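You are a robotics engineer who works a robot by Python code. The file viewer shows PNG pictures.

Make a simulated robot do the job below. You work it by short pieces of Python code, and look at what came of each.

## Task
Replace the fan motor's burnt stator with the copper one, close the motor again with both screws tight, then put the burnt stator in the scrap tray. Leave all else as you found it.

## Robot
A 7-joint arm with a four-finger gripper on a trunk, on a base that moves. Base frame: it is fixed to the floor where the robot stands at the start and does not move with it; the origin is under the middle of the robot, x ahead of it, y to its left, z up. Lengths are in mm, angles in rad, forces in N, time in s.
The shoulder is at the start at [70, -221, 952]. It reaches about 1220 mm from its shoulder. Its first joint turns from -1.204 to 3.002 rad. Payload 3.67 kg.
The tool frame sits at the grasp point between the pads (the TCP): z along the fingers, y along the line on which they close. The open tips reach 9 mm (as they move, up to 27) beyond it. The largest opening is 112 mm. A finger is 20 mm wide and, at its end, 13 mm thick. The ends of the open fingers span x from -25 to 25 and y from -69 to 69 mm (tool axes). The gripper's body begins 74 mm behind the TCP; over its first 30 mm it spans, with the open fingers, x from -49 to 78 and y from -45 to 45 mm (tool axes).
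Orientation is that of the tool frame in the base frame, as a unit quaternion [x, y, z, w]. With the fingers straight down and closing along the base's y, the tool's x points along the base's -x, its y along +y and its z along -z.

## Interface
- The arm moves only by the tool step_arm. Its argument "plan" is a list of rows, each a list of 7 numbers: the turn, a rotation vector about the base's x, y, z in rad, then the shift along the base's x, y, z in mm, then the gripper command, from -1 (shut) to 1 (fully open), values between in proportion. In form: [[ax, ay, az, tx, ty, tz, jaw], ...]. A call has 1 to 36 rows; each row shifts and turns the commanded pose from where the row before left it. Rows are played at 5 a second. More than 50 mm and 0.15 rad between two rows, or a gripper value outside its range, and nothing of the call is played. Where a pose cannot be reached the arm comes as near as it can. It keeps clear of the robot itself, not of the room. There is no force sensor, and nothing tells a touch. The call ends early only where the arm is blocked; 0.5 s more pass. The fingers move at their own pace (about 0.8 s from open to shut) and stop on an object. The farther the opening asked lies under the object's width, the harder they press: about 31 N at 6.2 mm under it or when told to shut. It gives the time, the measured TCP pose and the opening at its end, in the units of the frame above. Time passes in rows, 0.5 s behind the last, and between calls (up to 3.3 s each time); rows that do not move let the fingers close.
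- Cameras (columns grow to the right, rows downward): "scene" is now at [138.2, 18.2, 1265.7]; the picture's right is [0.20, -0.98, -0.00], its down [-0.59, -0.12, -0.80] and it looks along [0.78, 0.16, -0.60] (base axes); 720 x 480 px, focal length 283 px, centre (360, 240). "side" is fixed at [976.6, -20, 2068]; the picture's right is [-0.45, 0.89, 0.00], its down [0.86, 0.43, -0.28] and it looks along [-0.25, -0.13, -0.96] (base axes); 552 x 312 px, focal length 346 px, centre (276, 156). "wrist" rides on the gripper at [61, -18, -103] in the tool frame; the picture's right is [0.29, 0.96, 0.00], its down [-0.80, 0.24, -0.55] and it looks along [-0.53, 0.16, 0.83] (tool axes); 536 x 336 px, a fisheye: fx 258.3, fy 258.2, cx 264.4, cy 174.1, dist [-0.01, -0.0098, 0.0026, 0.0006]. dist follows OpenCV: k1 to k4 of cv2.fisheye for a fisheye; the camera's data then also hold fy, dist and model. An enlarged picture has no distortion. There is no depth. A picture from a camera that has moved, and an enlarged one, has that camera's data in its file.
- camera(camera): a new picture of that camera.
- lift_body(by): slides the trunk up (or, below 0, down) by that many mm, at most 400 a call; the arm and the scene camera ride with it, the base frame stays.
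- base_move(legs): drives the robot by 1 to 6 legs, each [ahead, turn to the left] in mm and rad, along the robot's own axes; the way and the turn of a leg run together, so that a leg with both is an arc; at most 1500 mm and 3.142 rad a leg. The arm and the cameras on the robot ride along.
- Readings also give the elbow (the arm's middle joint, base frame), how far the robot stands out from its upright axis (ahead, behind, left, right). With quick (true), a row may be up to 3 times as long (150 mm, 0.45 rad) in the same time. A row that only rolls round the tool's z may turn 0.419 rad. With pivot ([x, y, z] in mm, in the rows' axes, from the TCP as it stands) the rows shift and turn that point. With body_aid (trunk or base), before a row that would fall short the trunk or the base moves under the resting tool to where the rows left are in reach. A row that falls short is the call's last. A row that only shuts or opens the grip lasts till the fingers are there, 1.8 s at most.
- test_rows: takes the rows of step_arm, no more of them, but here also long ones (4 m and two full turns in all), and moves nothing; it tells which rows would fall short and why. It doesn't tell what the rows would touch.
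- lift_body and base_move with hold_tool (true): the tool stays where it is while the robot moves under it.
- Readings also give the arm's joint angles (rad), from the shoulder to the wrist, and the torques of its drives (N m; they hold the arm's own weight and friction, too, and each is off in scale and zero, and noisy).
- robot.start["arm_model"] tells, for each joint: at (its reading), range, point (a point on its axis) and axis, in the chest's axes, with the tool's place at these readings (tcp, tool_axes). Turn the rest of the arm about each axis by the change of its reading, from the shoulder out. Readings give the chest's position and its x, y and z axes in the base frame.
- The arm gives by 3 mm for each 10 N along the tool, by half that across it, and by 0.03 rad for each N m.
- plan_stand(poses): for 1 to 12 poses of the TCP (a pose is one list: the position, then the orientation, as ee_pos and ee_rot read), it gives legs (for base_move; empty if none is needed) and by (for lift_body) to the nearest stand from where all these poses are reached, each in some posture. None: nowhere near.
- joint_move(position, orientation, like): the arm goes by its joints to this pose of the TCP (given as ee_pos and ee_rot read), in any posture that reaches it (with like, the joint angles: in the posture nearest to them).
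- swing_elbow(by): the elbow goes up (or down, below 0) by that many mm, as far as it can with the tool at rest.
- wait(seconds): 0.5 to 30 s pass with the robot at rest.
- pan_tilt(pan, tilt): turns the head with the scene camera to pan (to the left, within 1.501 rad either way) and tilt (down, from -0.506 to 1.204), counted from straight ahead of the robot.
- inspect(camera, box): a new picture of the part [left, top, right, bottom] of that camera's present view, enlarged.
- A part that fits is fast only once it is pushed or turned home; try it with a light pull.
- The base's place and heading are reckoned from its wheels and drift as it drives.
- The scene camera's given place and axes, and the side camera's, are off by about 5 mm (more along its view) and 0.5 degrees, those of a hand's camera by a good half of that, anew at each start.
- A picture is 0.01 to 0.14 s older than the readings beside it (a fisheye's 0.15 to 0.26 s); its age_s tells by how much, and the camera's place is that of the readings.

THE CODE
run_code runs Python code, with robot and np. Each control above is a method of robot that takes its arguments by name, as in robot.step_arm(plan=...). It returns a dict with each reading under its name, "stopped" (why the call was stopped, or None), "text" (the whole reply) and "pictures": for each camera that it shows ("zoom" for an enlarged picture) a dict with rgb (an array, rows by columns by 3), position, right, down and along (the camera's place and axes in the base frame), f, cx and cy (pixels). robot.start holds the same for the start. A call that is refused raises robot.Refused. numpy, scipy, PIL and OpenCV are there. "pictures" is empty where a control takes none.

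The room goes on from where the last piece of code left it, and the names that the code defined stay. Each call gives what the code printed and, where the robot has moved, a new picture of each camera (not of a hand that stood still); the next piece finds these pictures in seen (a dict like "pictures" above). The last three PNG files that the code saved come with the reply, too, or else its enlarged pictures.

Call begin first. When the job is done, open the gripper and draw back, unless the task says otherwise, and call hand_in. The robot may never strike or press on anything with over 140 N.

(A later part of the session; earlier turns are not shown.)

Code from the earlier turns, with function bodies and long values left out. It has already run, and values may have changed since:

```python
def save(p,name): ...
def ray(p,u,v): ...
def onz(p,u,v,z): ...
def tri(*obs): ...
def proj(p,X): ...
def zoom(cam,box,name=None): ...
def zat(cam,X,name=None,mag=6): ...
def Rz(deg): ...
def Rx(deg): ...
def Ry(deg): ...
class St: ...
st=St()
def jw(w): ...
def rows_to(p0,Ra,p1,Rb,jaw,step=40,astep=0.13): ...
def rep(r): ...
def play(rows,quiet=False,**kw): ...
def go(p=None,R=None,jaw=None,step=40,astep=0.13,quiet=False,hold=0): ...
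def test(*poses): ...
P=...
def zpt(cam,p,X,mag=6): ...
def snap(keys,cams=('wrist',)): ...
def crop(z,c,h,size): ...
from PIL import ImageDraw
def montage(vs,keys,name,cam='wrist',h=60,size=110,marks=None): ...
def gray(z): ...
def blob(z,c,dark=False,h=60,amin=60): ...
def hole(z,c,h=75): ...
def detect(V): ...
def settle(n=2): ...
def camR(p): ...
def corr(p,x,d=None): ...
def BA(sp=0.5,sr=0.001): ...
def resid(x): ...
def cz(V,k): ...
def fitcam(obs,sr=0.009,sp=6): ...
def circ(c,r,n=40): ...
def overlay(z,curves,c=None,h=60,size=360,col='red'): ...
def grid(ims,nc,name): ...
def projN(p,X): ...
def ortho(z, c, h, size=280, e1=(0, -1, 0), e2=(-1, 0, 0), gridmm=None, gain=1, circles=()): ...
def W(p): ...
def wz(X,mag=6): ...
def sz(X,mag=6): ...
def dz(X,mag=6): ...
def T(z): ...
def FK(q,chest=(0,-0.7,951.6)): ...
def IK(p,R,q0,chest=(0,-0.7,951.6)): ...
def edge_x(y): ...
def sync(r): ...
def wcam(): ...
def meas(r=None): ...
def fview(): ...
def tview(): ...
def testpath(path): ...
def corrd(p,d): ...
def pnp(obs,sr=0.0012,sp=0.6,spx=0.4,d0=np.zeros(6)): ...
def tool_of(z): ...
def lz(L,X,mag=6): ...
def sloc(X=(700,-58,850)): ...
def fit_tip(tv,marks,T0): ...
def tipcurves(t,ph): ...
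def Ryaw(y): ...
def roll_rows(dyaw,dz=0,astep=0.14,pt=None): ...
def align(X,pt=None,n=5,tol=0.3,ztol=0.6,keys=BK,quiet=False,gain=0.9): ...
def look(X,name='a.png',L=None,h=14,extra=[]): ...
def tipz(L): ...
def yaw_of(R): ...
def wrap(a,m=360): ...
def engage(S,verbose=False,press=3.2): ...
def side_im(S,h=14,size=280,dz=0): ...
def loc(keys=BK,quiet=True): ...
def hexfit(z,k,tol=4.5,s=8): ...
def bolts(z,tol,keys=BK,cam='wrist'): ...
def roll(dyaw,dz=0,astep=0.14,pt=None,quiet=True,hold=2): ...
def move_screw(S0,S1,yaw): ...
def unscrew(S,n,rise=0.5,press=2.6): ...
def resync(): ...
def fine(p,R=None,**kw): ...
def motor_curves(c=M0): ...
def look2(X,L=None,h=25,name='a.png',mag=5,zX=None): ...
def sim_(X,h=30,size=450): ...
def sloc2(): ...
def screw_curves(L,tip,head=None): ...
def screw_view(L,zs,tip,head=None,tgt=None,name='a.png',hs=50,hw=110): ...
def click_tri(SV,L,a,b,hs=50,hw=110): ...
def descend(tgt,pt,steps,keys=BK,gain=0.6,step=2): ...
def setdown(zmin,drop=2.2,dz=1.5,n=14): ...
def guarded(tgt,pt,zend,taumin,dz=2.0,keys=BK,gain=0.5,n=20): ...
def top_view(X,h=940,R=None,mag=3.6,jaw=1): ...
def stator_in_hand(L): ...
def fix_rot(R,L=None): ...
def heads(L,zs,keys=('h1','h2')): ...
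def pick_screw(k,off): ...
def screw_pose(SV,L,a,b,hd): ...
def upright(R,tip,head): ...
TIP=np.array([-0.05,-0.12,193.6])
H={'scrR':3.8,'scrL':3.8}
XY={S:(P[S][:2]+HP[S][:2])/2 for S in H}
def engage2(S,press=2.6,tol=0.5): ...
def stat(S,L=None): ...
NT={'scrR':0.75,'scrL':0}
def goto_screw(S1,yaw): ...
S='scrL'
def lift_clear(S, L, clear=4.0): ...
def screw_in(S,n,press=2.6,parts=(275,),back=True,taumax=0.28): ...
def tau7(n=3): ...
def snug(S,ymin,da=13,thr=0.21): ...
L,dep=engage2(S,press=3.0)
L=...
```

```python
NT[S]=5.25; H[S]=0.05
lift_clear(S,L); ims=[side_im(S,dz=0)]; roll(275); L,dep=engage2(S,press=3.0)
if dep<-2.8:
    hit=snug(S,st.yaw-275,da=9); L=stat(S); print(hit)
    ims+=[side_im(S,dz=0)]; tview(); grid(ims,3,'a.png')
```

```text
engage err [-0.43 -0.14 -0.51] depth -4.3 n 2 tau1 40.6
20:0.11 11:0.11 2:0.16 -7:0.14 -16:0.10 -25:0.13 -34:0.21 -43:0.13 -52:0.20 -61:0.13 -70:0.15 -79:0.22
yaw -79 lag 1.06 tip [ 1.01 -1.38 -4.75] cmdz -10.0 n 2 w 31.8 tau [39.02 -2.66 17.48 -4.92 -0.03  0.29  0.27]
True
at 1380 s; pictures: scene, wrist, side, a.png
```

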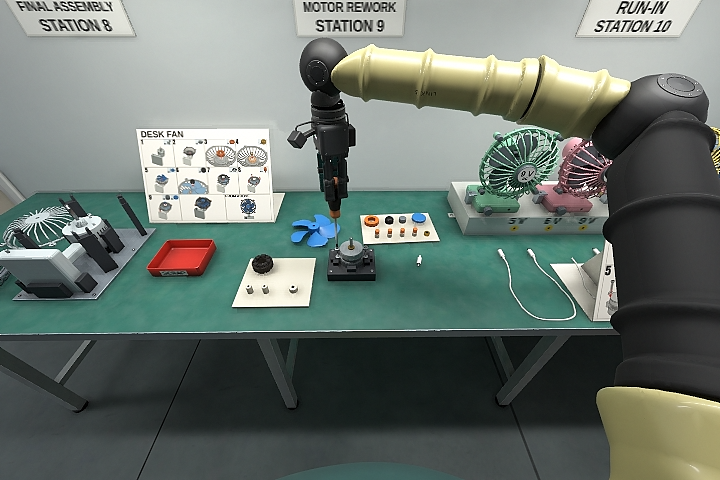

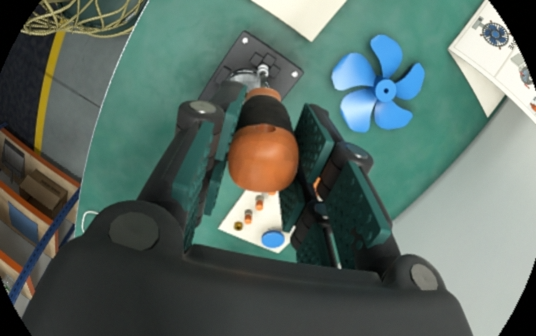

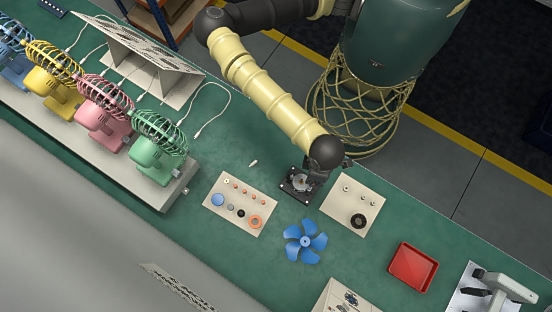

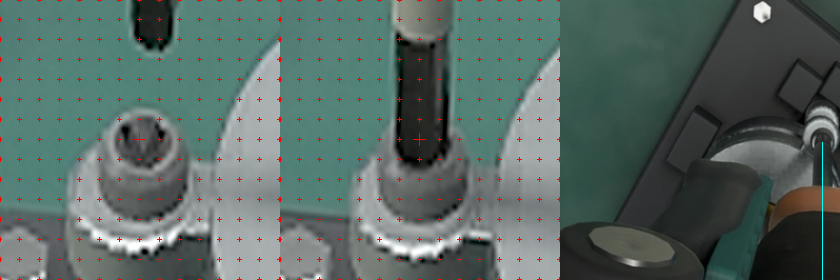

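```python
def steps(S,da,n,thr,reads=6):
    for i in range(n):
        r=roll(-da,hold=0); t=tau7(reads); L=loc()
        print('yaw %.1f'%st.yaw,'tau7 %.3f'%t,'lag %.2f'%wrap(yaw_of(L.R)-yaw_of(st.R)),'tipz %.2f'%(tipz(L)[2]-P[S][2]),'w',r['gripper_width'],'tau1 %.1f'%r['joint torques'][0])
        if t>thr or r['gripper_width']<31.3: break
    return L
print(tau7(8))
L=steps(S,4,4,0.26)
z_ref=T(zoom('wrist',[200,60,330,200])); ims=[overlay(z_ref,[])]; grid(ims,1,'a.png')
```

```text
0.18625
yaw -82.7 tau7 0.230 lag 0.83 tipz -4.80 w 31.8 tau1 39.9
yaw -86.7 tau7 0.237 lag 0.93 tipz -4.18 w 31.8 tau1 38.9
yaw -90.7 tau7 0.217 lag 0.83 tipz -4.46 w 31.8 tau1 38.9
yaw -94.7 tau7 0.235 lag 1.09 tipz -4.71 w 31.8 tau1 39.3
at 1399 s; pictures: scene, wrist, side, a.png
```

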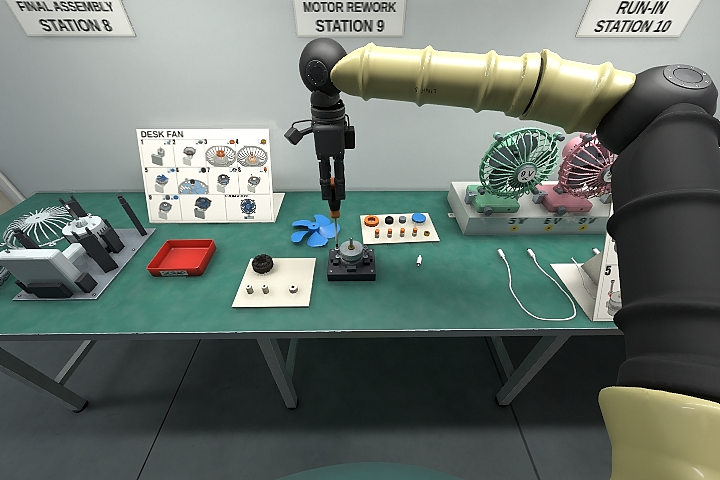

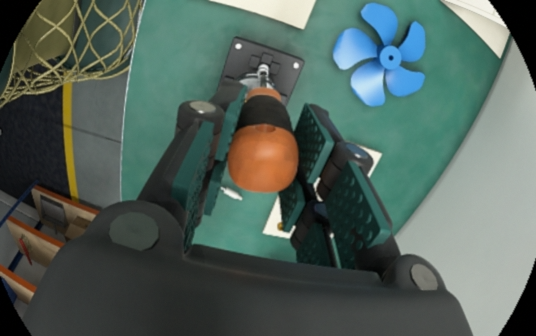

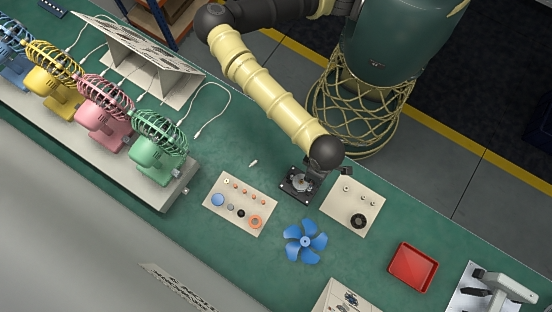

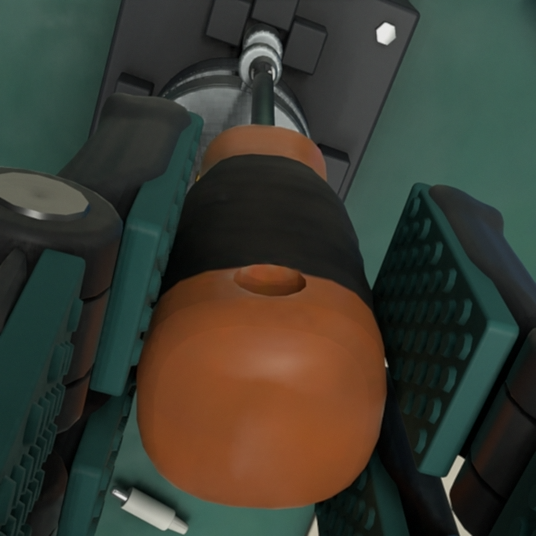

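```python
H[S]=-0.2; YE={'scrL':st.yaw}
roll(2.5); lift_clear(S,L)
S='scrR'; H[S]=1.1
L=goto_screw(S,26.9); stat(S,L)
L,dep=engage2(S,press=2.6)
if dep<-2.8:
    hit=snug(S,st.yaw-275,da=25); L=stat(S); print(hit)
    ims=[side_im(S,dz=0)]; grid(ims,1,'a.png')
```

```text
align 0 [ 0.94  0.92 -1.42] ['b2', 'b3', 'b4'] tilt [0.19 0.4 ]
  align 1 [-0.46  0.37 -0.06] ['b2', 'b3', 'b4'] tilt [0.15 0.4 ]
  align 2 [ 0.18 -0.41 -0.49] ['b2', 'b3', 'b4'] tilt [0.13 0.43]
yaw 27 lag 0.98 tip [0.04 0.2  5.59] cmdz 2.8 n 3 w 31.8 tau [41.64 -4.75 20.94 -5.78 -0.24 -0.11  0.13]
 engage err [ 0.33 -0.28  0.79] depth -4.4 n 3 tau1 37.98
2:0.03 -23:0.06 -48:0.15 -73:0.13 -98:0.15 -123:0.11 -148:0.04 -173:0.10 -198:0.16 -223:0.03 -248:0.15
yaw -248 lag 0.85 tip [-0.97 -0.27 -3.92] cmdz -7.5 n 3 w 31.8 tau [35.16 -6.86 15.37 -9.74 -0.38  0.23  0.19]
False
at 1429 s; pictures: scene, wrist, side, a.png
```

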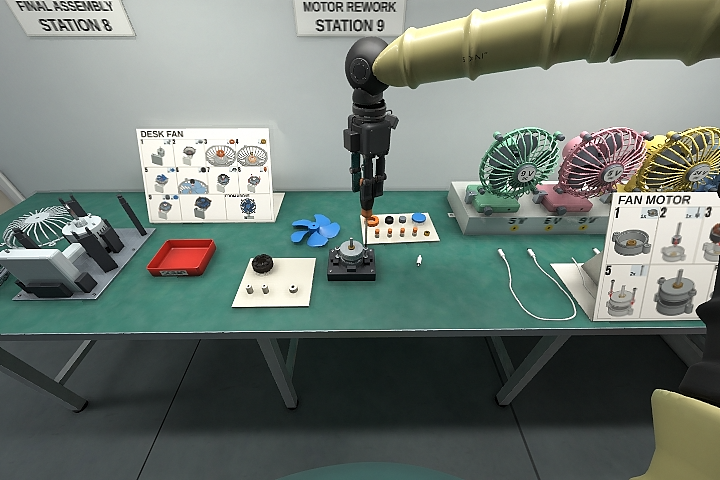

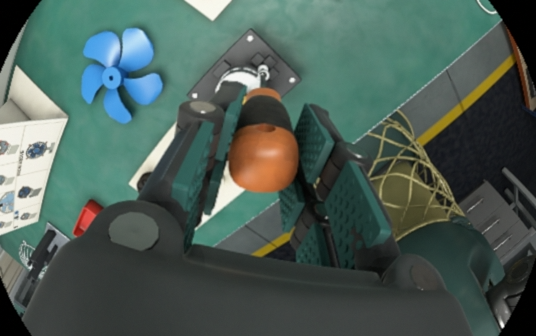

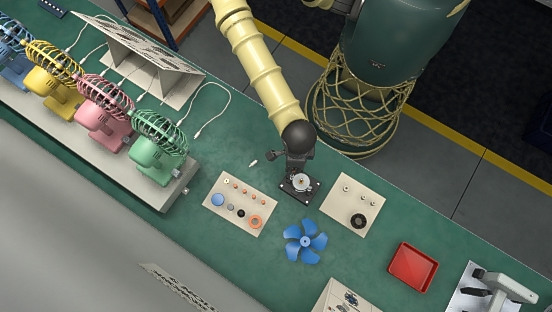

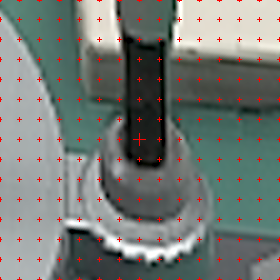

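```python
NT[S]=4.5; H[S]=0.35
lift_clear(S,L); roll(275); L,dep=engage2(S,press=3.0)
if dep<-2.8:
    hit=snug(S,st.yaw-275,da=12.5); L=stat(S); print(hit)
    ims=[side_im(S,dz=0)]; grid(ims,1,'a.png')
```

```text
engage err [ 0.44 -0.23  0.14] depth -3.2 n 3 tau1 41.92
14:0.06 2:0.12 -11:0.14 -23:0.14 -36:0.07 -48:0.08 -61:0.12 -73:0.16 -86:0.09 -98:0.16 -111:0.12 -123:0.15 -136:0.12 -148:0.14 -161:0.14 -173:0.12 -186:0.15 -198:0.24
yaw -198 lag 1.10 tip [-1.3  -0.53 -4.15] cmdz -8.6 n 3 w 31.8 tau [35.15 -7.67 15.52 -8.06 -0.23  0.32  0.26]
True
at 1463 s; pictures: scene, wrist, side, a.png
```

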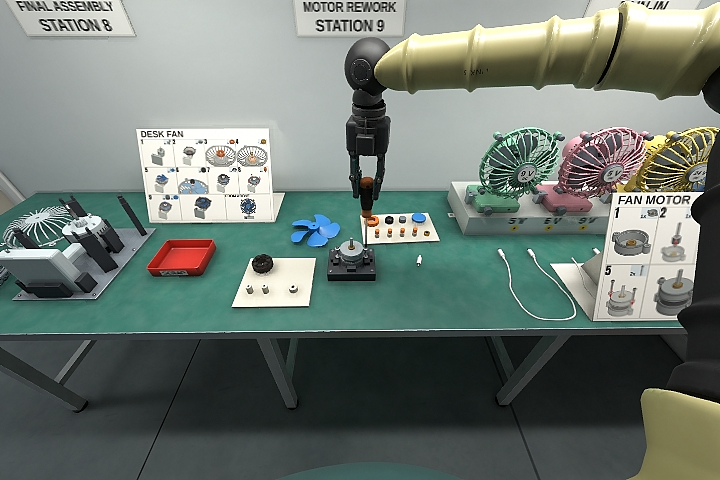

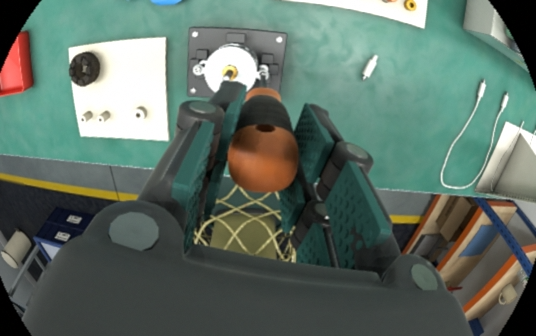

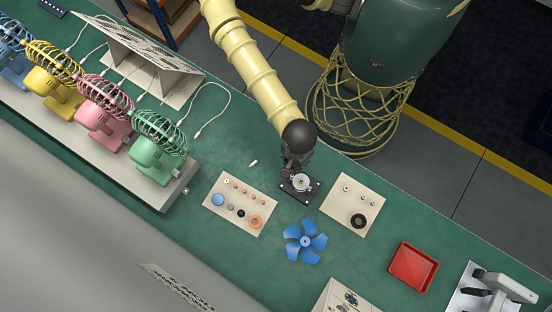

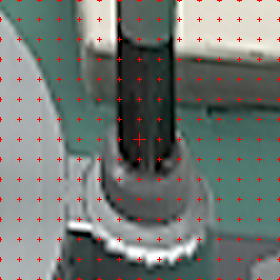

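```python
L=steps(S,5,9,0.40,reads=5)
z_=T(zoom('wrist',[200,60,330,200])); ims=[overlay(z_ref,[]),overlay(z_,[])]; grid(ims,2,'a.png')
```

```text
yaw -203.1 tau7 0.216 lag 1.16 tipz -3.85 w 31.8 tau1 35.7
yaw -208.1 tau7 0.432 lag 1.64 tipz -3.98 w 31.8 tau1 36.6
at 1469 s; pictures: scene, wrist, side, a.png
```

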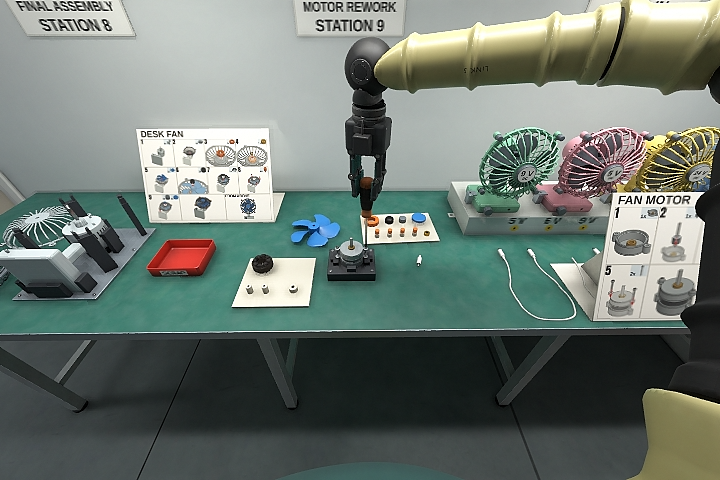

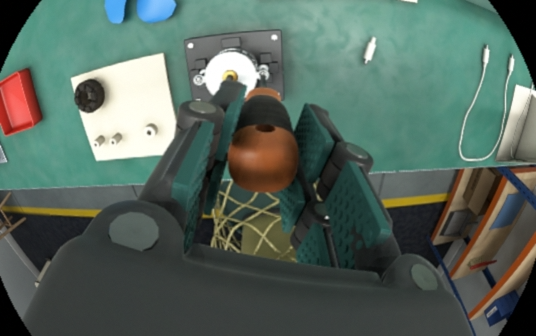

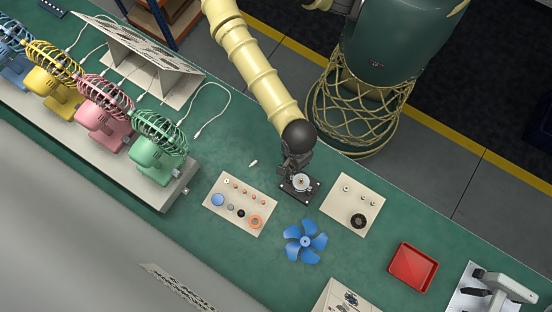

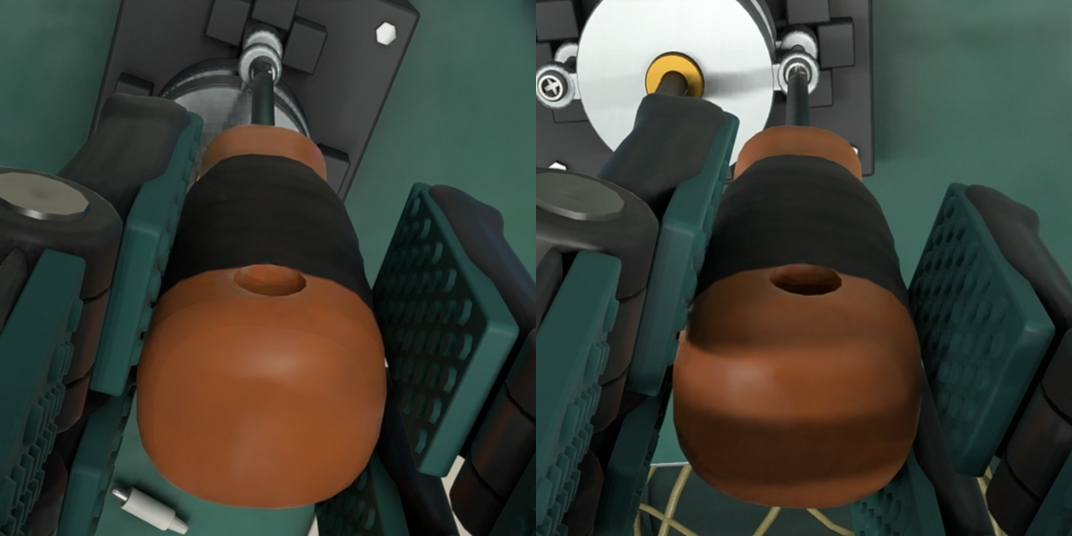

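```python
print(tau7(8))
L=steps(S,1.5,5,0.49,reads=8)
z_=T(zoom('wrist',[200,60,330,200])); ims=[overlay(z_ref,[]),overlay(z_,[])]; grid(ims,2,'a.png')
```

```text
0.3925
yaw -209.6 tau7 0.631 lag 1.99 tipz -4.08 w 31.8 tau1 36.6
at 1477 s; pictures: scene, wrist, side, a.png
```

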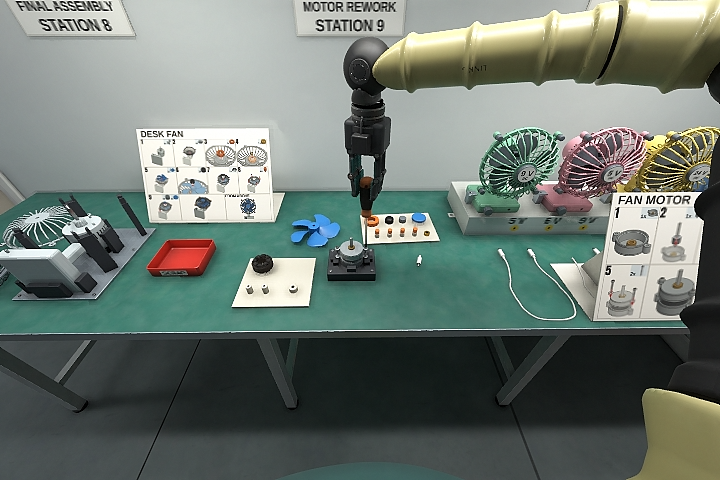

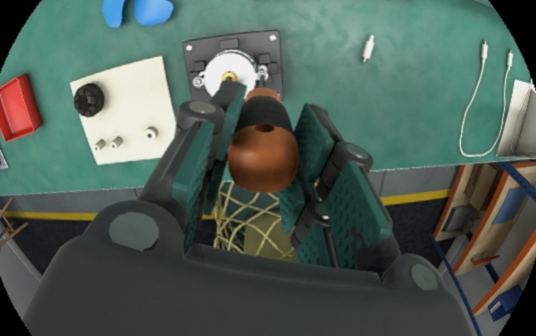

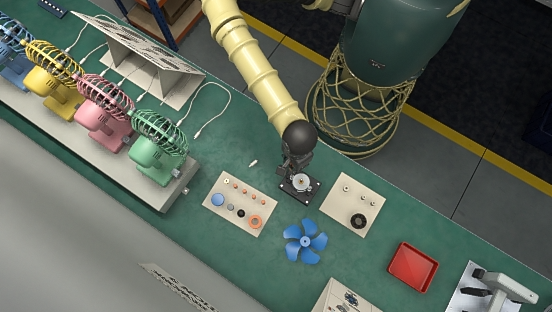

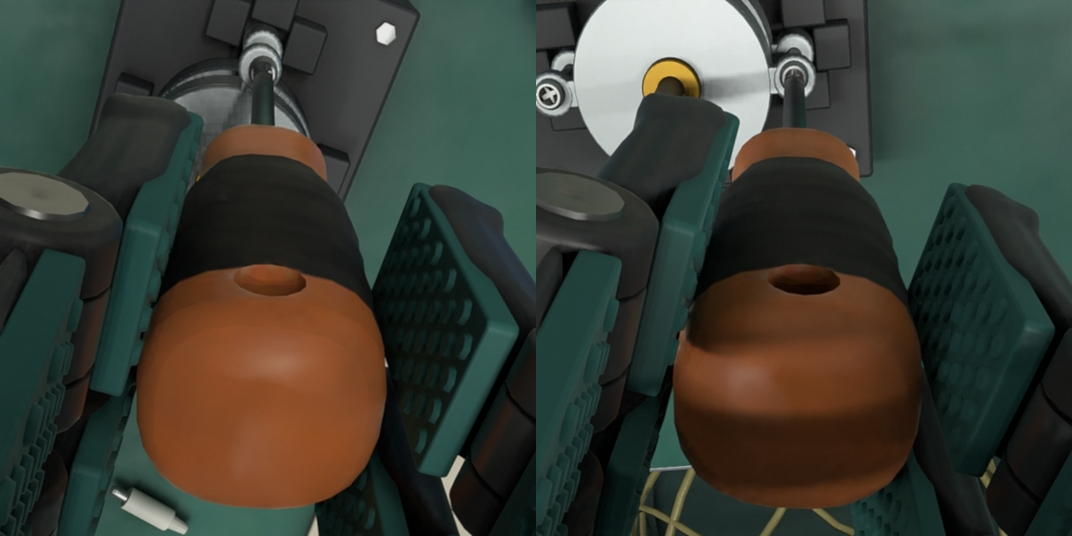

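```python
YE[S]=st.yaw; H[S]=0
roll(3.5); print(tau7(4)); lift_clear(S,L,clear=8); L=stat(S)
z=T(zoom('wrist',[243,62,283,102]))
im=overlay(z,[]); dd=ImageDraw.Draw(im)
for c in tipcurves(TIP,-10): dd.line([tuple(proj(z,x)) for x in c],fill='red')
zs=sloc()
ims=[overlay(z,[]),im,ortho(zs,P['scrR'],12,536,e1=(0,-1,0),e2=(0,0,-1),gridmm=2,gain=1.4),ortho(zs,P['scrL'],12,536,e1=(0,-1,0),e2=(0,0,-1),gridmm=2,gain=1.4)]
grid(ims,2,'a.png')
```

```text
0.07750000000000001
yaw -206 lag 1.05 tip [-0.64 -1.68 10.08] cmdz 8.0 n 3 w 31.8 tau [39.44 -7.07 18.97 -9.97 -0.22 -0.08  0.11]
at 1482 s; pictures: scene, wrist, side, a.png
```

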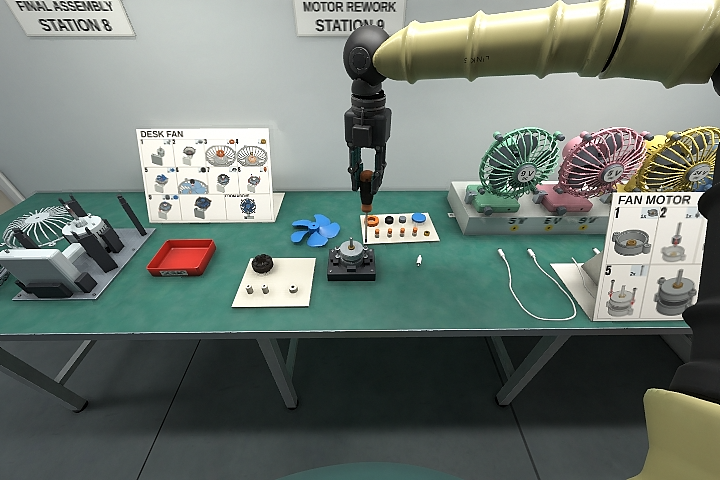

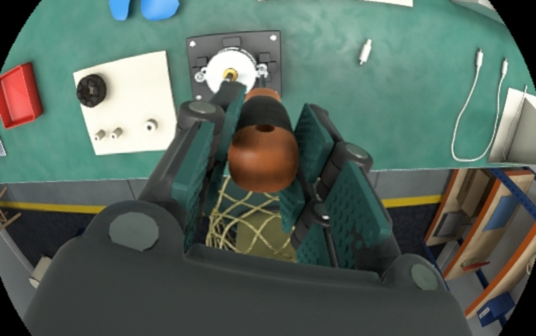

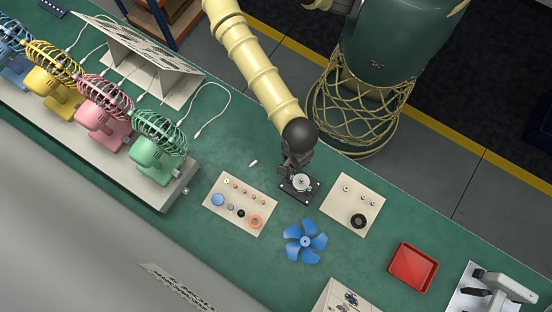

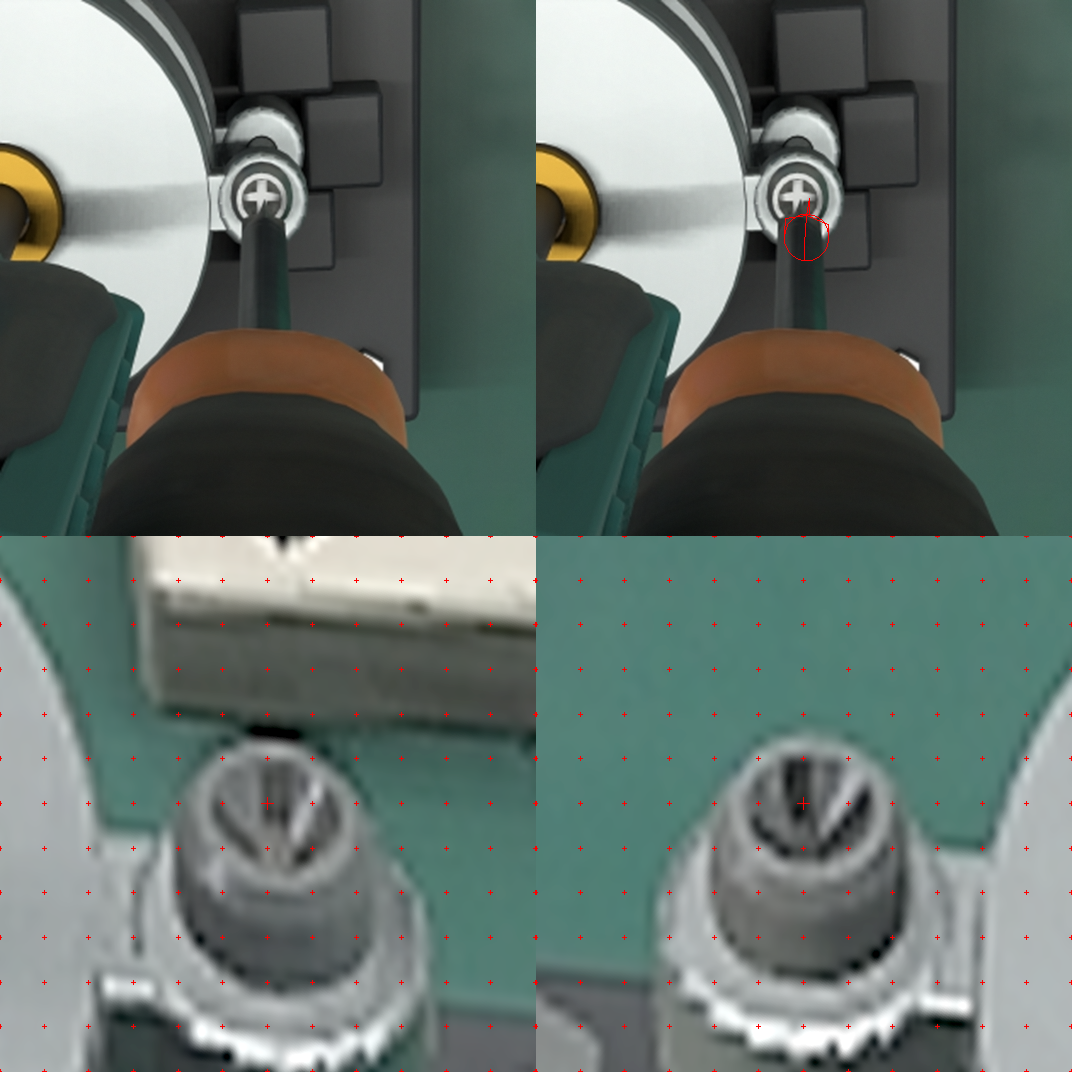

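```python
TIP=TIP+np.array([-0.23,-0.75,0])
S='scrL'; XY[S]=P[S][:2]+[-0.1,-0.2]
L=goto_screw(S,YE[S]+93.5); stat(S,L)
L,dep=engage2(S,press=3.2); stat(S,L)
look(P[S],L=L)
```

```text
align 0 [-0.51  0.66  0.9 ] ['b2', 'b3', 'b4'] tilt [0.29 0.43]
  align 1 [-0.82  0.18  0.49] ['b2', 'b3', 'b4'] tilt [0.28 0.42]
  align 2 [-0.05  0.32 -0.41] ['b2', 'b3', 'b4'] tilt [0.19 0.46]
yaw -1 lag 0.94 tip [-0.05 -0.52  4.21] cmdz 2.8 n 3 w 31.8 tau [43.67 -2.61 21.01 -6.4  -0.14 -0.03  0.05]
 engage err [ 0.23 -0.16  0.22] depth -4.3 n 3 tau1 38.15
yaw -1 lag 0.94 tip [ 0.46  0.06 -4.5 ] cmdz -7.3 n 3 w 31.8 tau [38.15 -2.89 16.3  -4.91 -0.04  0.45  0.05]
at 1497 s; pictures: scene, wrist, side, a.png
```

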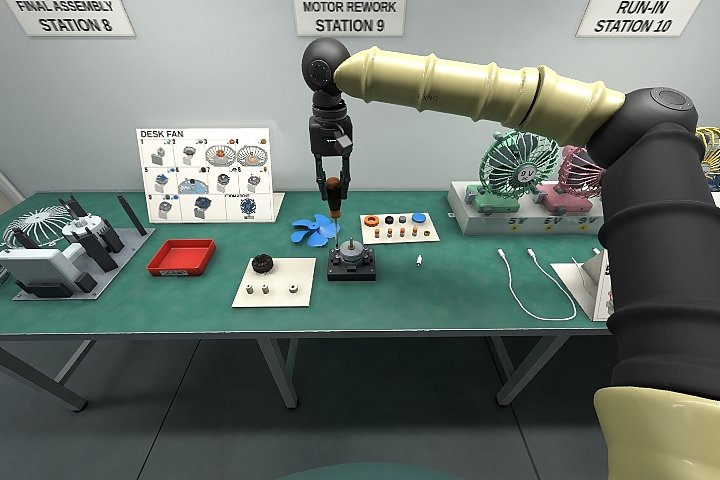

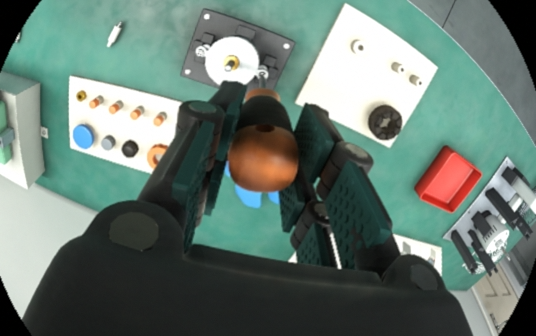

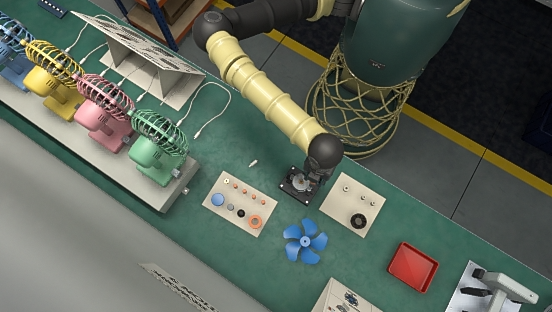

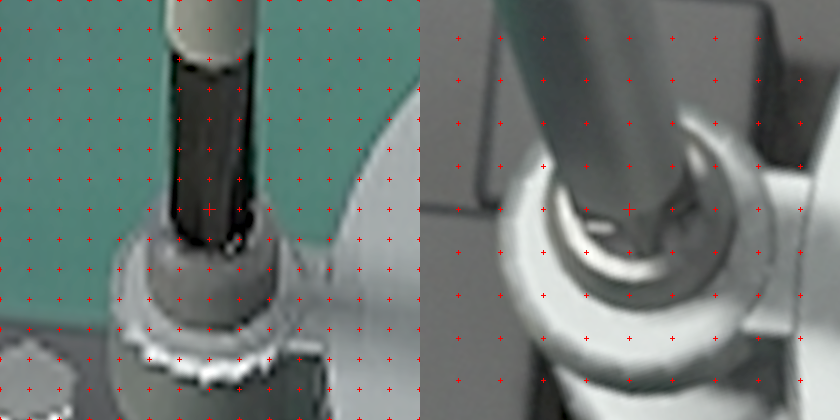

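```python
go(st.p+[0,0,-1],quiet=True)
L=steps(S,2,30,0.36,reads=4)
```

```text
yaw -3.2 tau7 0.130 lag 1.24 tipz -4.35 w 31.8 tau1 38.2
yaw -5.2 tau7 0.138 lag 1.32 tipz -4.43 w 31.8 tau1 39.3
yaw -7.2 tau7 0.258 lag 1.20 tipz -4.26 w 31.8 tau1 38.4
yaw -9.2 tau7 0.260 lag 1.42 tipz -4.24 w 31.8 tau1 39.3
yaw -11.2 tau7 0.240 lag 1.25 tipz -4.73 w 31.8 tau1 39.7
yaw -13.2 tau7 0.345 lag 1.66 tipz -4.14 w 31.8 tau1 39.6
yaw -15.2 tau7 0.345 lag 1.45 tipz -4.21 w 31.8 tau1 38.8
yaw -17.2 tau7 0.365 lag 1.56 tipz -4.51 w 31.8 tau1 39.2
at 1518 s; pictures: scene, wrist, side, 3823_zoom.png, 3830_zoom.png, 3837_zoom.png
```

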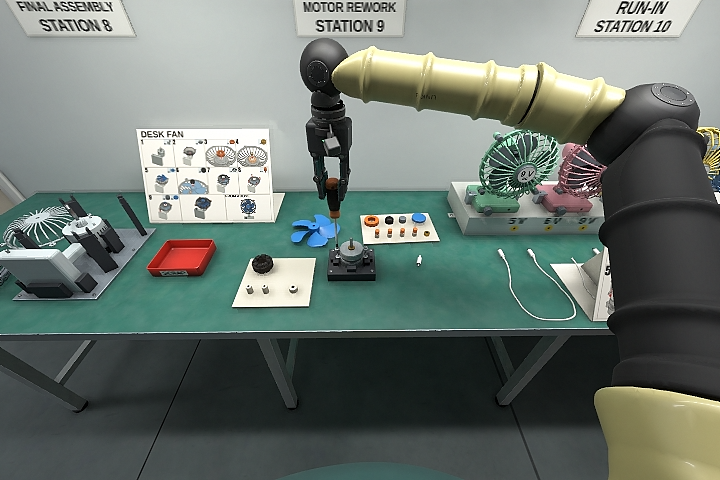

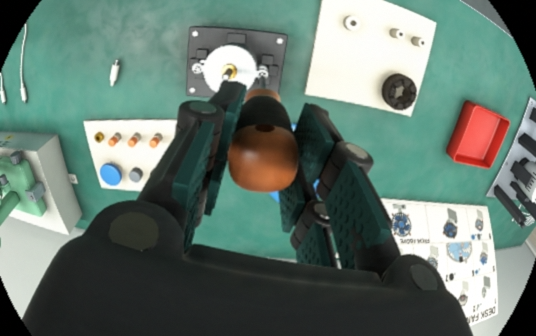

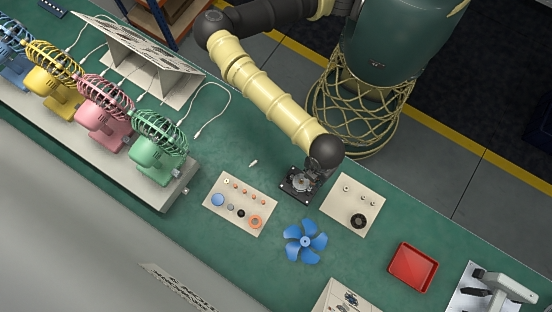

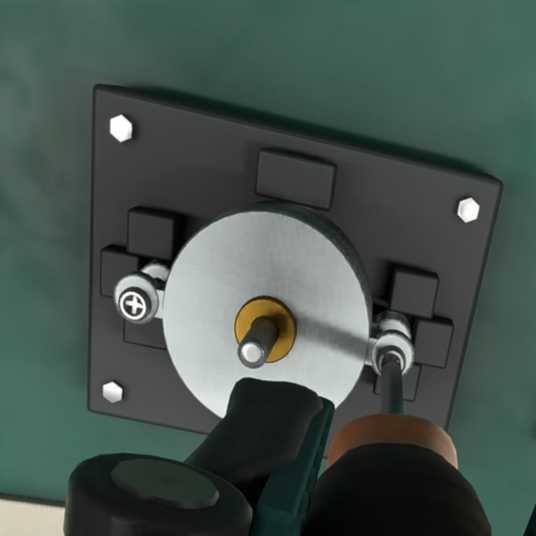

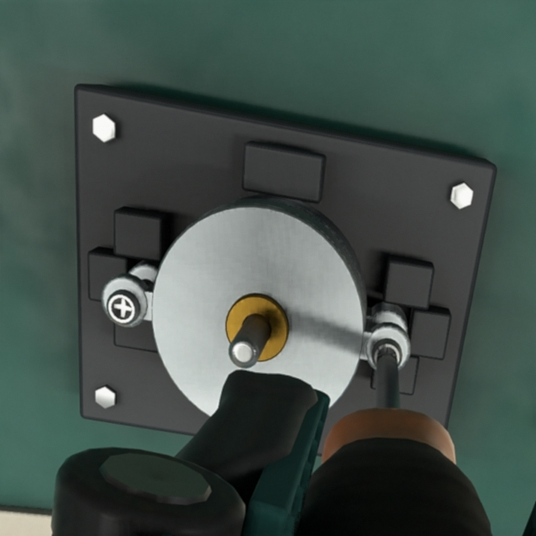

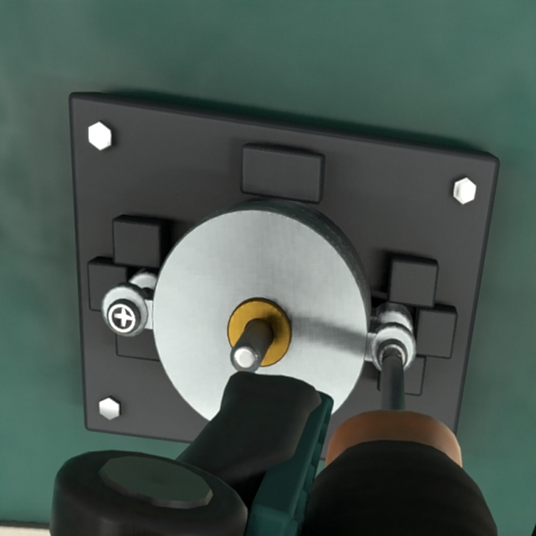

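```python
L=steps(S,1.5,25,0.53,reads=5)
z_=T(zoom('wrist',[200,60,330,200])); ims=[overlay(z_ref,[]),overlay(z_,[])]; grid(ims,2,'a.png')
```

```text
yaw -18.7 tau7 0.360 lag 1.46 tipz -4.15 w 31.8 tau1 38.7
yaw -20.2 tau7 0.366 lag 1.41 tipz -4.23 w 31.8 tau1 38.8
yaw -21.7 tau7 0.380 lag 1.50 tipz -4.56 w 31.8 tau1 37.1
yaw -23.2 tau7 0.386 lag 1.46 tipz -4.15 w 31.8 tau1 38.8
yaw -24.7 tau7 0.364 lag 1.56 tipz -4.16 w 31.8 tau1 37.9
yaw -26.2 tau7 0.370 lag 1.53 tipz -4.13 w 31.8 tau1 38.0
yaw -27.7 tau7 0.440 lag 1.50 tipz -4.03 w 31.8 tau1 39.0
yaw -29.2 tau7 0.432 lag 1.47 tipz -4.35 w 31.8 tau1 39.4
yaw -30.7 tau7 0.400 lag 1.68 tipz -4.42 w 31.8 tau1 39.6
yaw -32.2 tau7 0.374 lag 1.61 tipz -4.34 w 31.8 tau1 39.3
yaw -33.7 tau7 0.398 lag 1.56 tipz -4.28 w 31.8 tau1 39.2
yaw -35.2 tau7 0.410 lag 1.52 tipz -4.40 w 31.8 tau1 38.8
yaw -36.7 tau7 0.410 lag 1.43 tipz -4.16 w 31.8 tau1 38.5
yaw -38.2 tau7 0.402 lag 1.61 tipz -4.22 w 31.8 tau1 37.8
yaw -39.7 tau7 0.406 lag 1.58 tipz -4.69 w 31.8 tau1 38.3
yaw -41.2 tau7 0.402 lag 1.53 tipz -4.59 w 31.8 tau1 38.0
yaw -42.7 tau7 0.414 lag 1.49 tipz -4.62 w 31.8 tau1 38.9
yaw -44.2 tau7 0.422 lag 1.41 tipz -4.38 w 31.8 tau1 38.9
yaw -45.7 tau7 0.376 lag 1.57 tipz -4.53 w 31.8 tau1 38.7
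yaw -47.2 tau7 0.406 lag 1.54 tipz -4.20 w 31.8 tau1 38.9
yaw -48.7 tau7 0.424 lag 1.51 tipz -4.27 w 31.8 tau1 38.3
yaw -50.2 tau7 0.404 lag 1.48 tipz -4.25 w 31.8 tau1 38.8
yaw -51.7 tau7 0.404 lag 1.61 tipz -4.47 w 31.8 tau1 38.9
yaw -53.2 tau7 0.412 lag 1.60 tipz -4.22 w 31.8 tau1 38.8
yaw -54.7 tau7 0.434 lag 1.61 tipz -4.62 w 31.8 tau1 39.0
at 1595 s; pictures: scene, wrist, side, a.png
```

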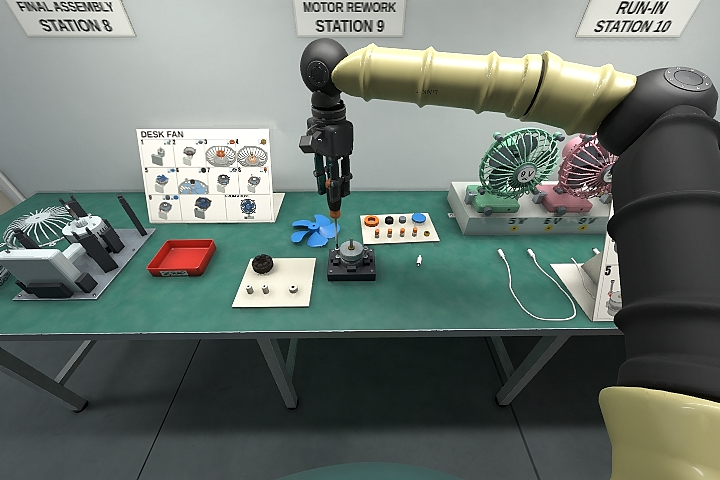

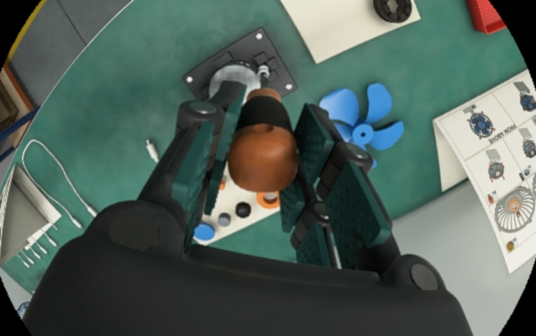

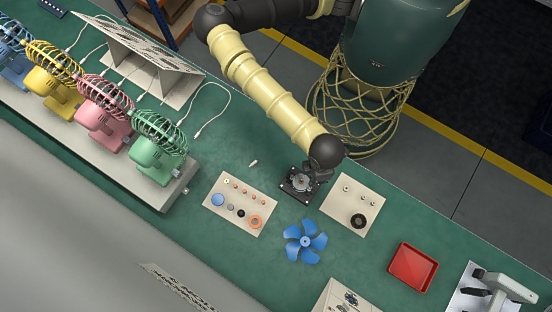

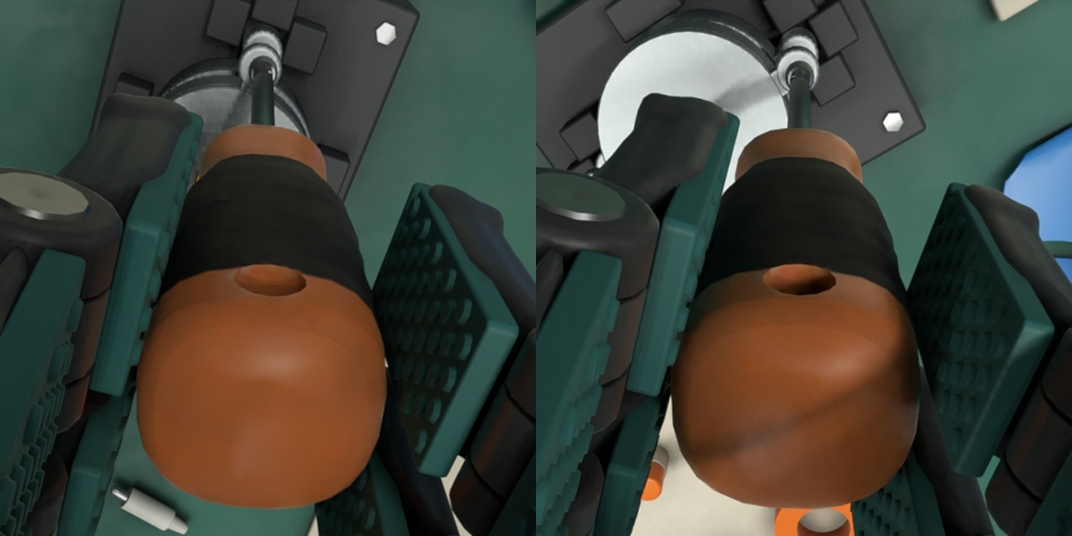

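```python
L=steps(S,3,16,0.50,reads=4)
z_=T(zoom('wrist',[200,60,330,200])); ims=[overlay(z_ref,[]),overlay(z_,[])]; ims.append(side_im(S,size=536)); grid(ims,3,'a.png')
```

```text
yaw -57.7 tau7 0.410 lag 1.64 tipz -4.38 w 31.8 tau1 38.8
yaw -60.7 tau7 0.398 lag 1.41 tipz -4.11 w 31.8 tau1 38.1
yaw -63.7 tau7 0.440 lag 1.64 tipz -4.52 w 31.8 tau1 38.6
yaw -66.7 tau7 0.425 lag 1.64 tipz -4.30 w 31.8 tau1 38.2
yaw -69.7 tau7 0.405 lag 1.70 tipz -4.71 w 31.8 tau1 37.7
yaw -72.7 tau7 0.472 lag 1.74 tipz -4.72 w 31.8 tau1 38.5
yaw -75.7 tau7 0.467 lag 1.63 tipz -4.89 w 31.8 tau1 38.8
yaw -78.7 tau7 0.465 lag 1.78 tipz -4.39 w 31.8 tau1 39.7
yaw -81.7 tau7 0.460 lag 1.85 tipz -4.49 w 31.8 tau1 38.0
yaw -84.7 tau7 0.477 lag 1.70 tipz -4.59 w 31.8 tau1 39.1
yaw -87.7 tau7 0.480 lag 1.76 tipz -4.95 w 31.8 tau1 37.4
yaw -90.7 tau7 0.455 lag 1.63 tipz -4.80 w 31.8 tau1 38.5
yaw -93.7 tau7 0.417 lag 1.72 tipz -4.68 w 31.8 tau1 39.6
yaw -96.7 tau7 0.435 lag 1.75 tipz -4.71 w 31.8 tau1 38.5
yaw -99.7 tau7 0.492 lag 1.74 tipz -5.06 w 31.8 tau1 38.5
yaw -102.7 tau7 0.492 lag 1.58 tipz -5.00 w 31.8 tau1 38.2
at 1636 s; pictures: scene, wrist, side, a.png
```

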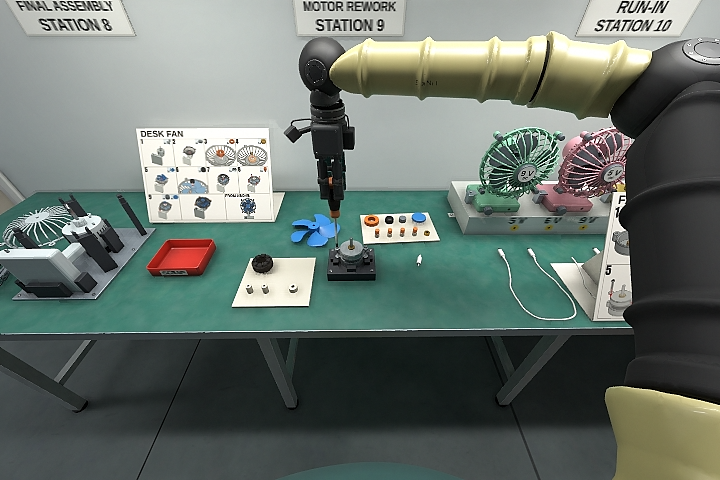

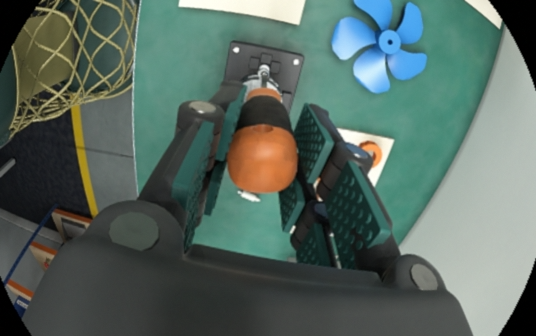

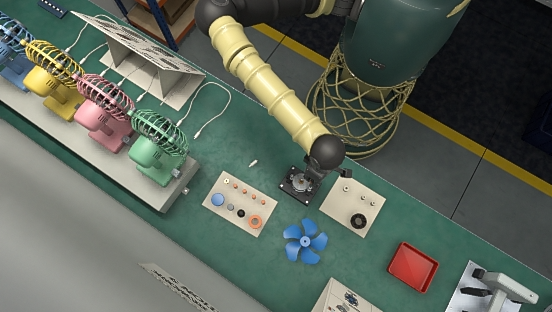

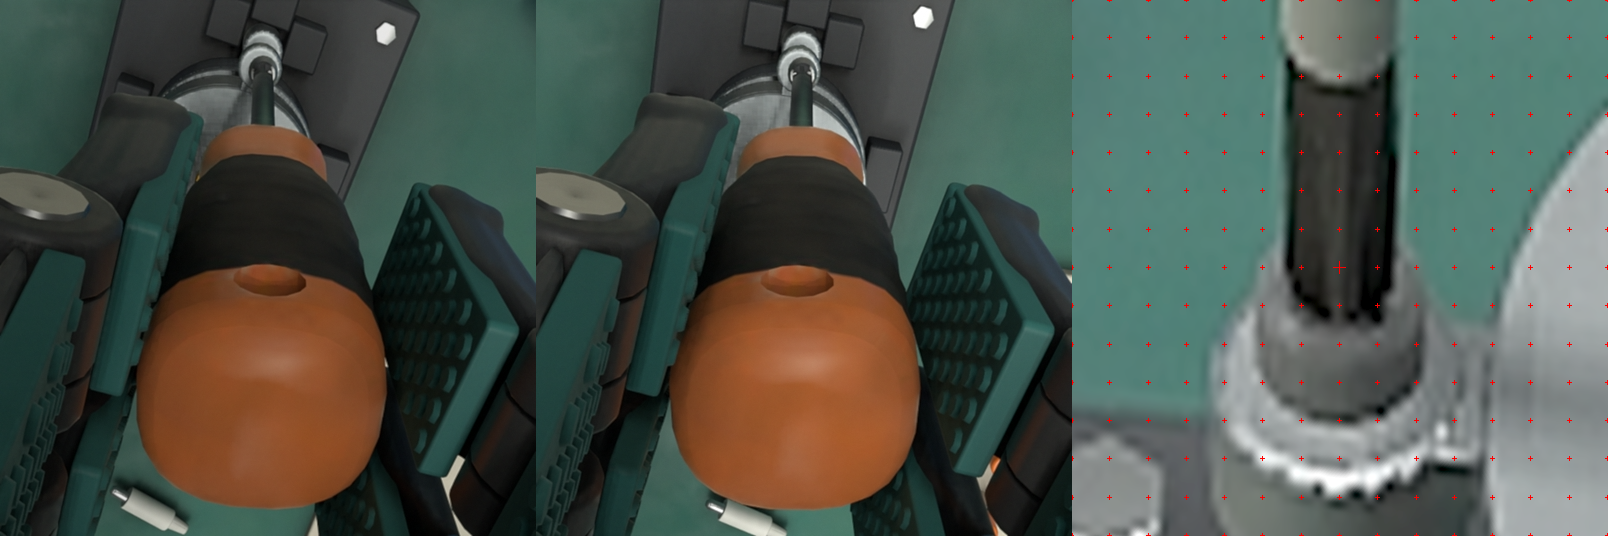

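```python
L=steps(S,3,14,0.56,reads=4)
z_=T(zoom('wrist',[200,60,330,200])); ims=[overlay(z_ref,[]),overlay(z_,[])]; ims.append(side_im(S,size=536)); grid(ims,3,'a.png')
```

```text
yaw -105.7 tau7 0.542 lag 1.74 tipz -4.80 w 31.8 tau1 38.9
yaw -108.7 tau7 0.518 lag 1.99 tipz -4.48 w 31.8 tau1 37.9
yaw -111.7 tau7 0.725 lag 2.00 tipz -4.56 w 31.8 tau1 37.9
at 1644 s; pictures: scene, wrist, side, a.png
```

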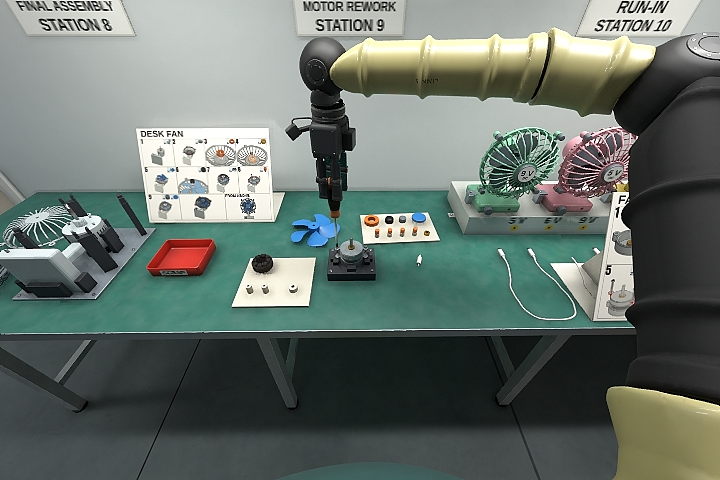

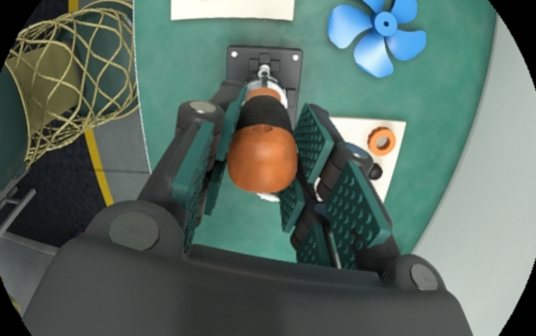

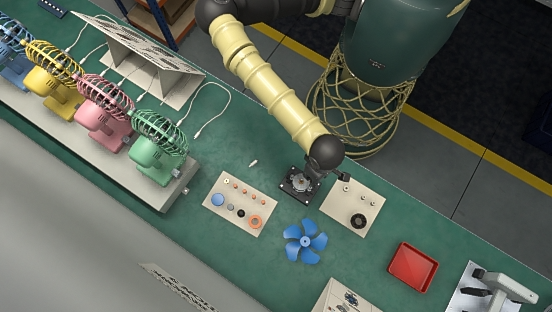

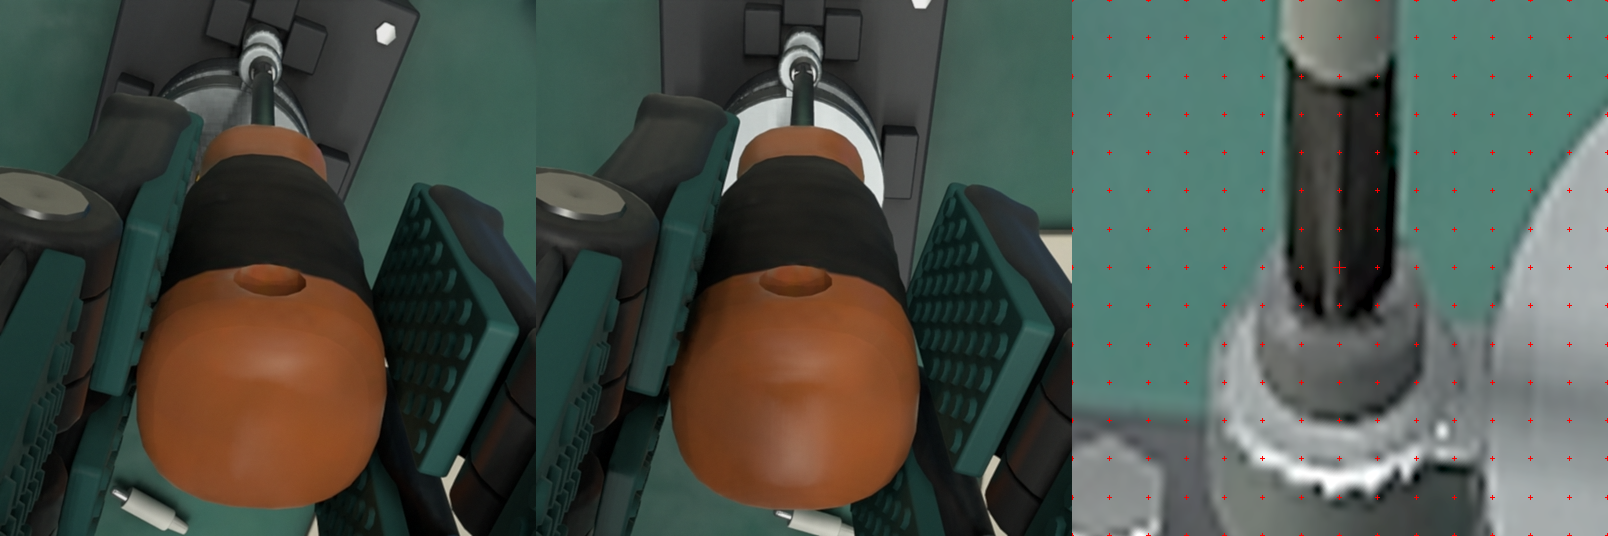

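```python
YE[S]=st.yaw; H[S]=-0.2
roll(4); print(tau7(4)); lift_clear(S,L,clear=12); L=stat(S)
z=T(zoom('wrist',[243,62,283,102]))
im=overlay(z,[]); dd=ImageDraw.Draw(im)
for c in tipcurves(TIP,-15): dd.line([tuple(proj(z,x)) for x in c],fill='red')
zs=sloc()
ims=[overlay(z,[]),im,ortho(zs,P['scrR'],12,536,e1=(0,-1,0),e2=(0,0,-1),gridmm=2,gain=1.4),ortho(zs,P['scrL'],12,536,e1=(0,-1,0),e2=(0,0,-1),gridmm=2,gain=1.4)]
grid(ims,2,'a.png')
```

```text
0.095
yaw -108 lag 0.84 tip [-0.71 -3.04 10.68] cmdz 11.8 n 2 w 31.8 tau [41.84 -3.17 19.66 -8.26 -0.23 -0.03  0.1 ]
at 1648 s; pictures: scene, wrist, side, a.png
```

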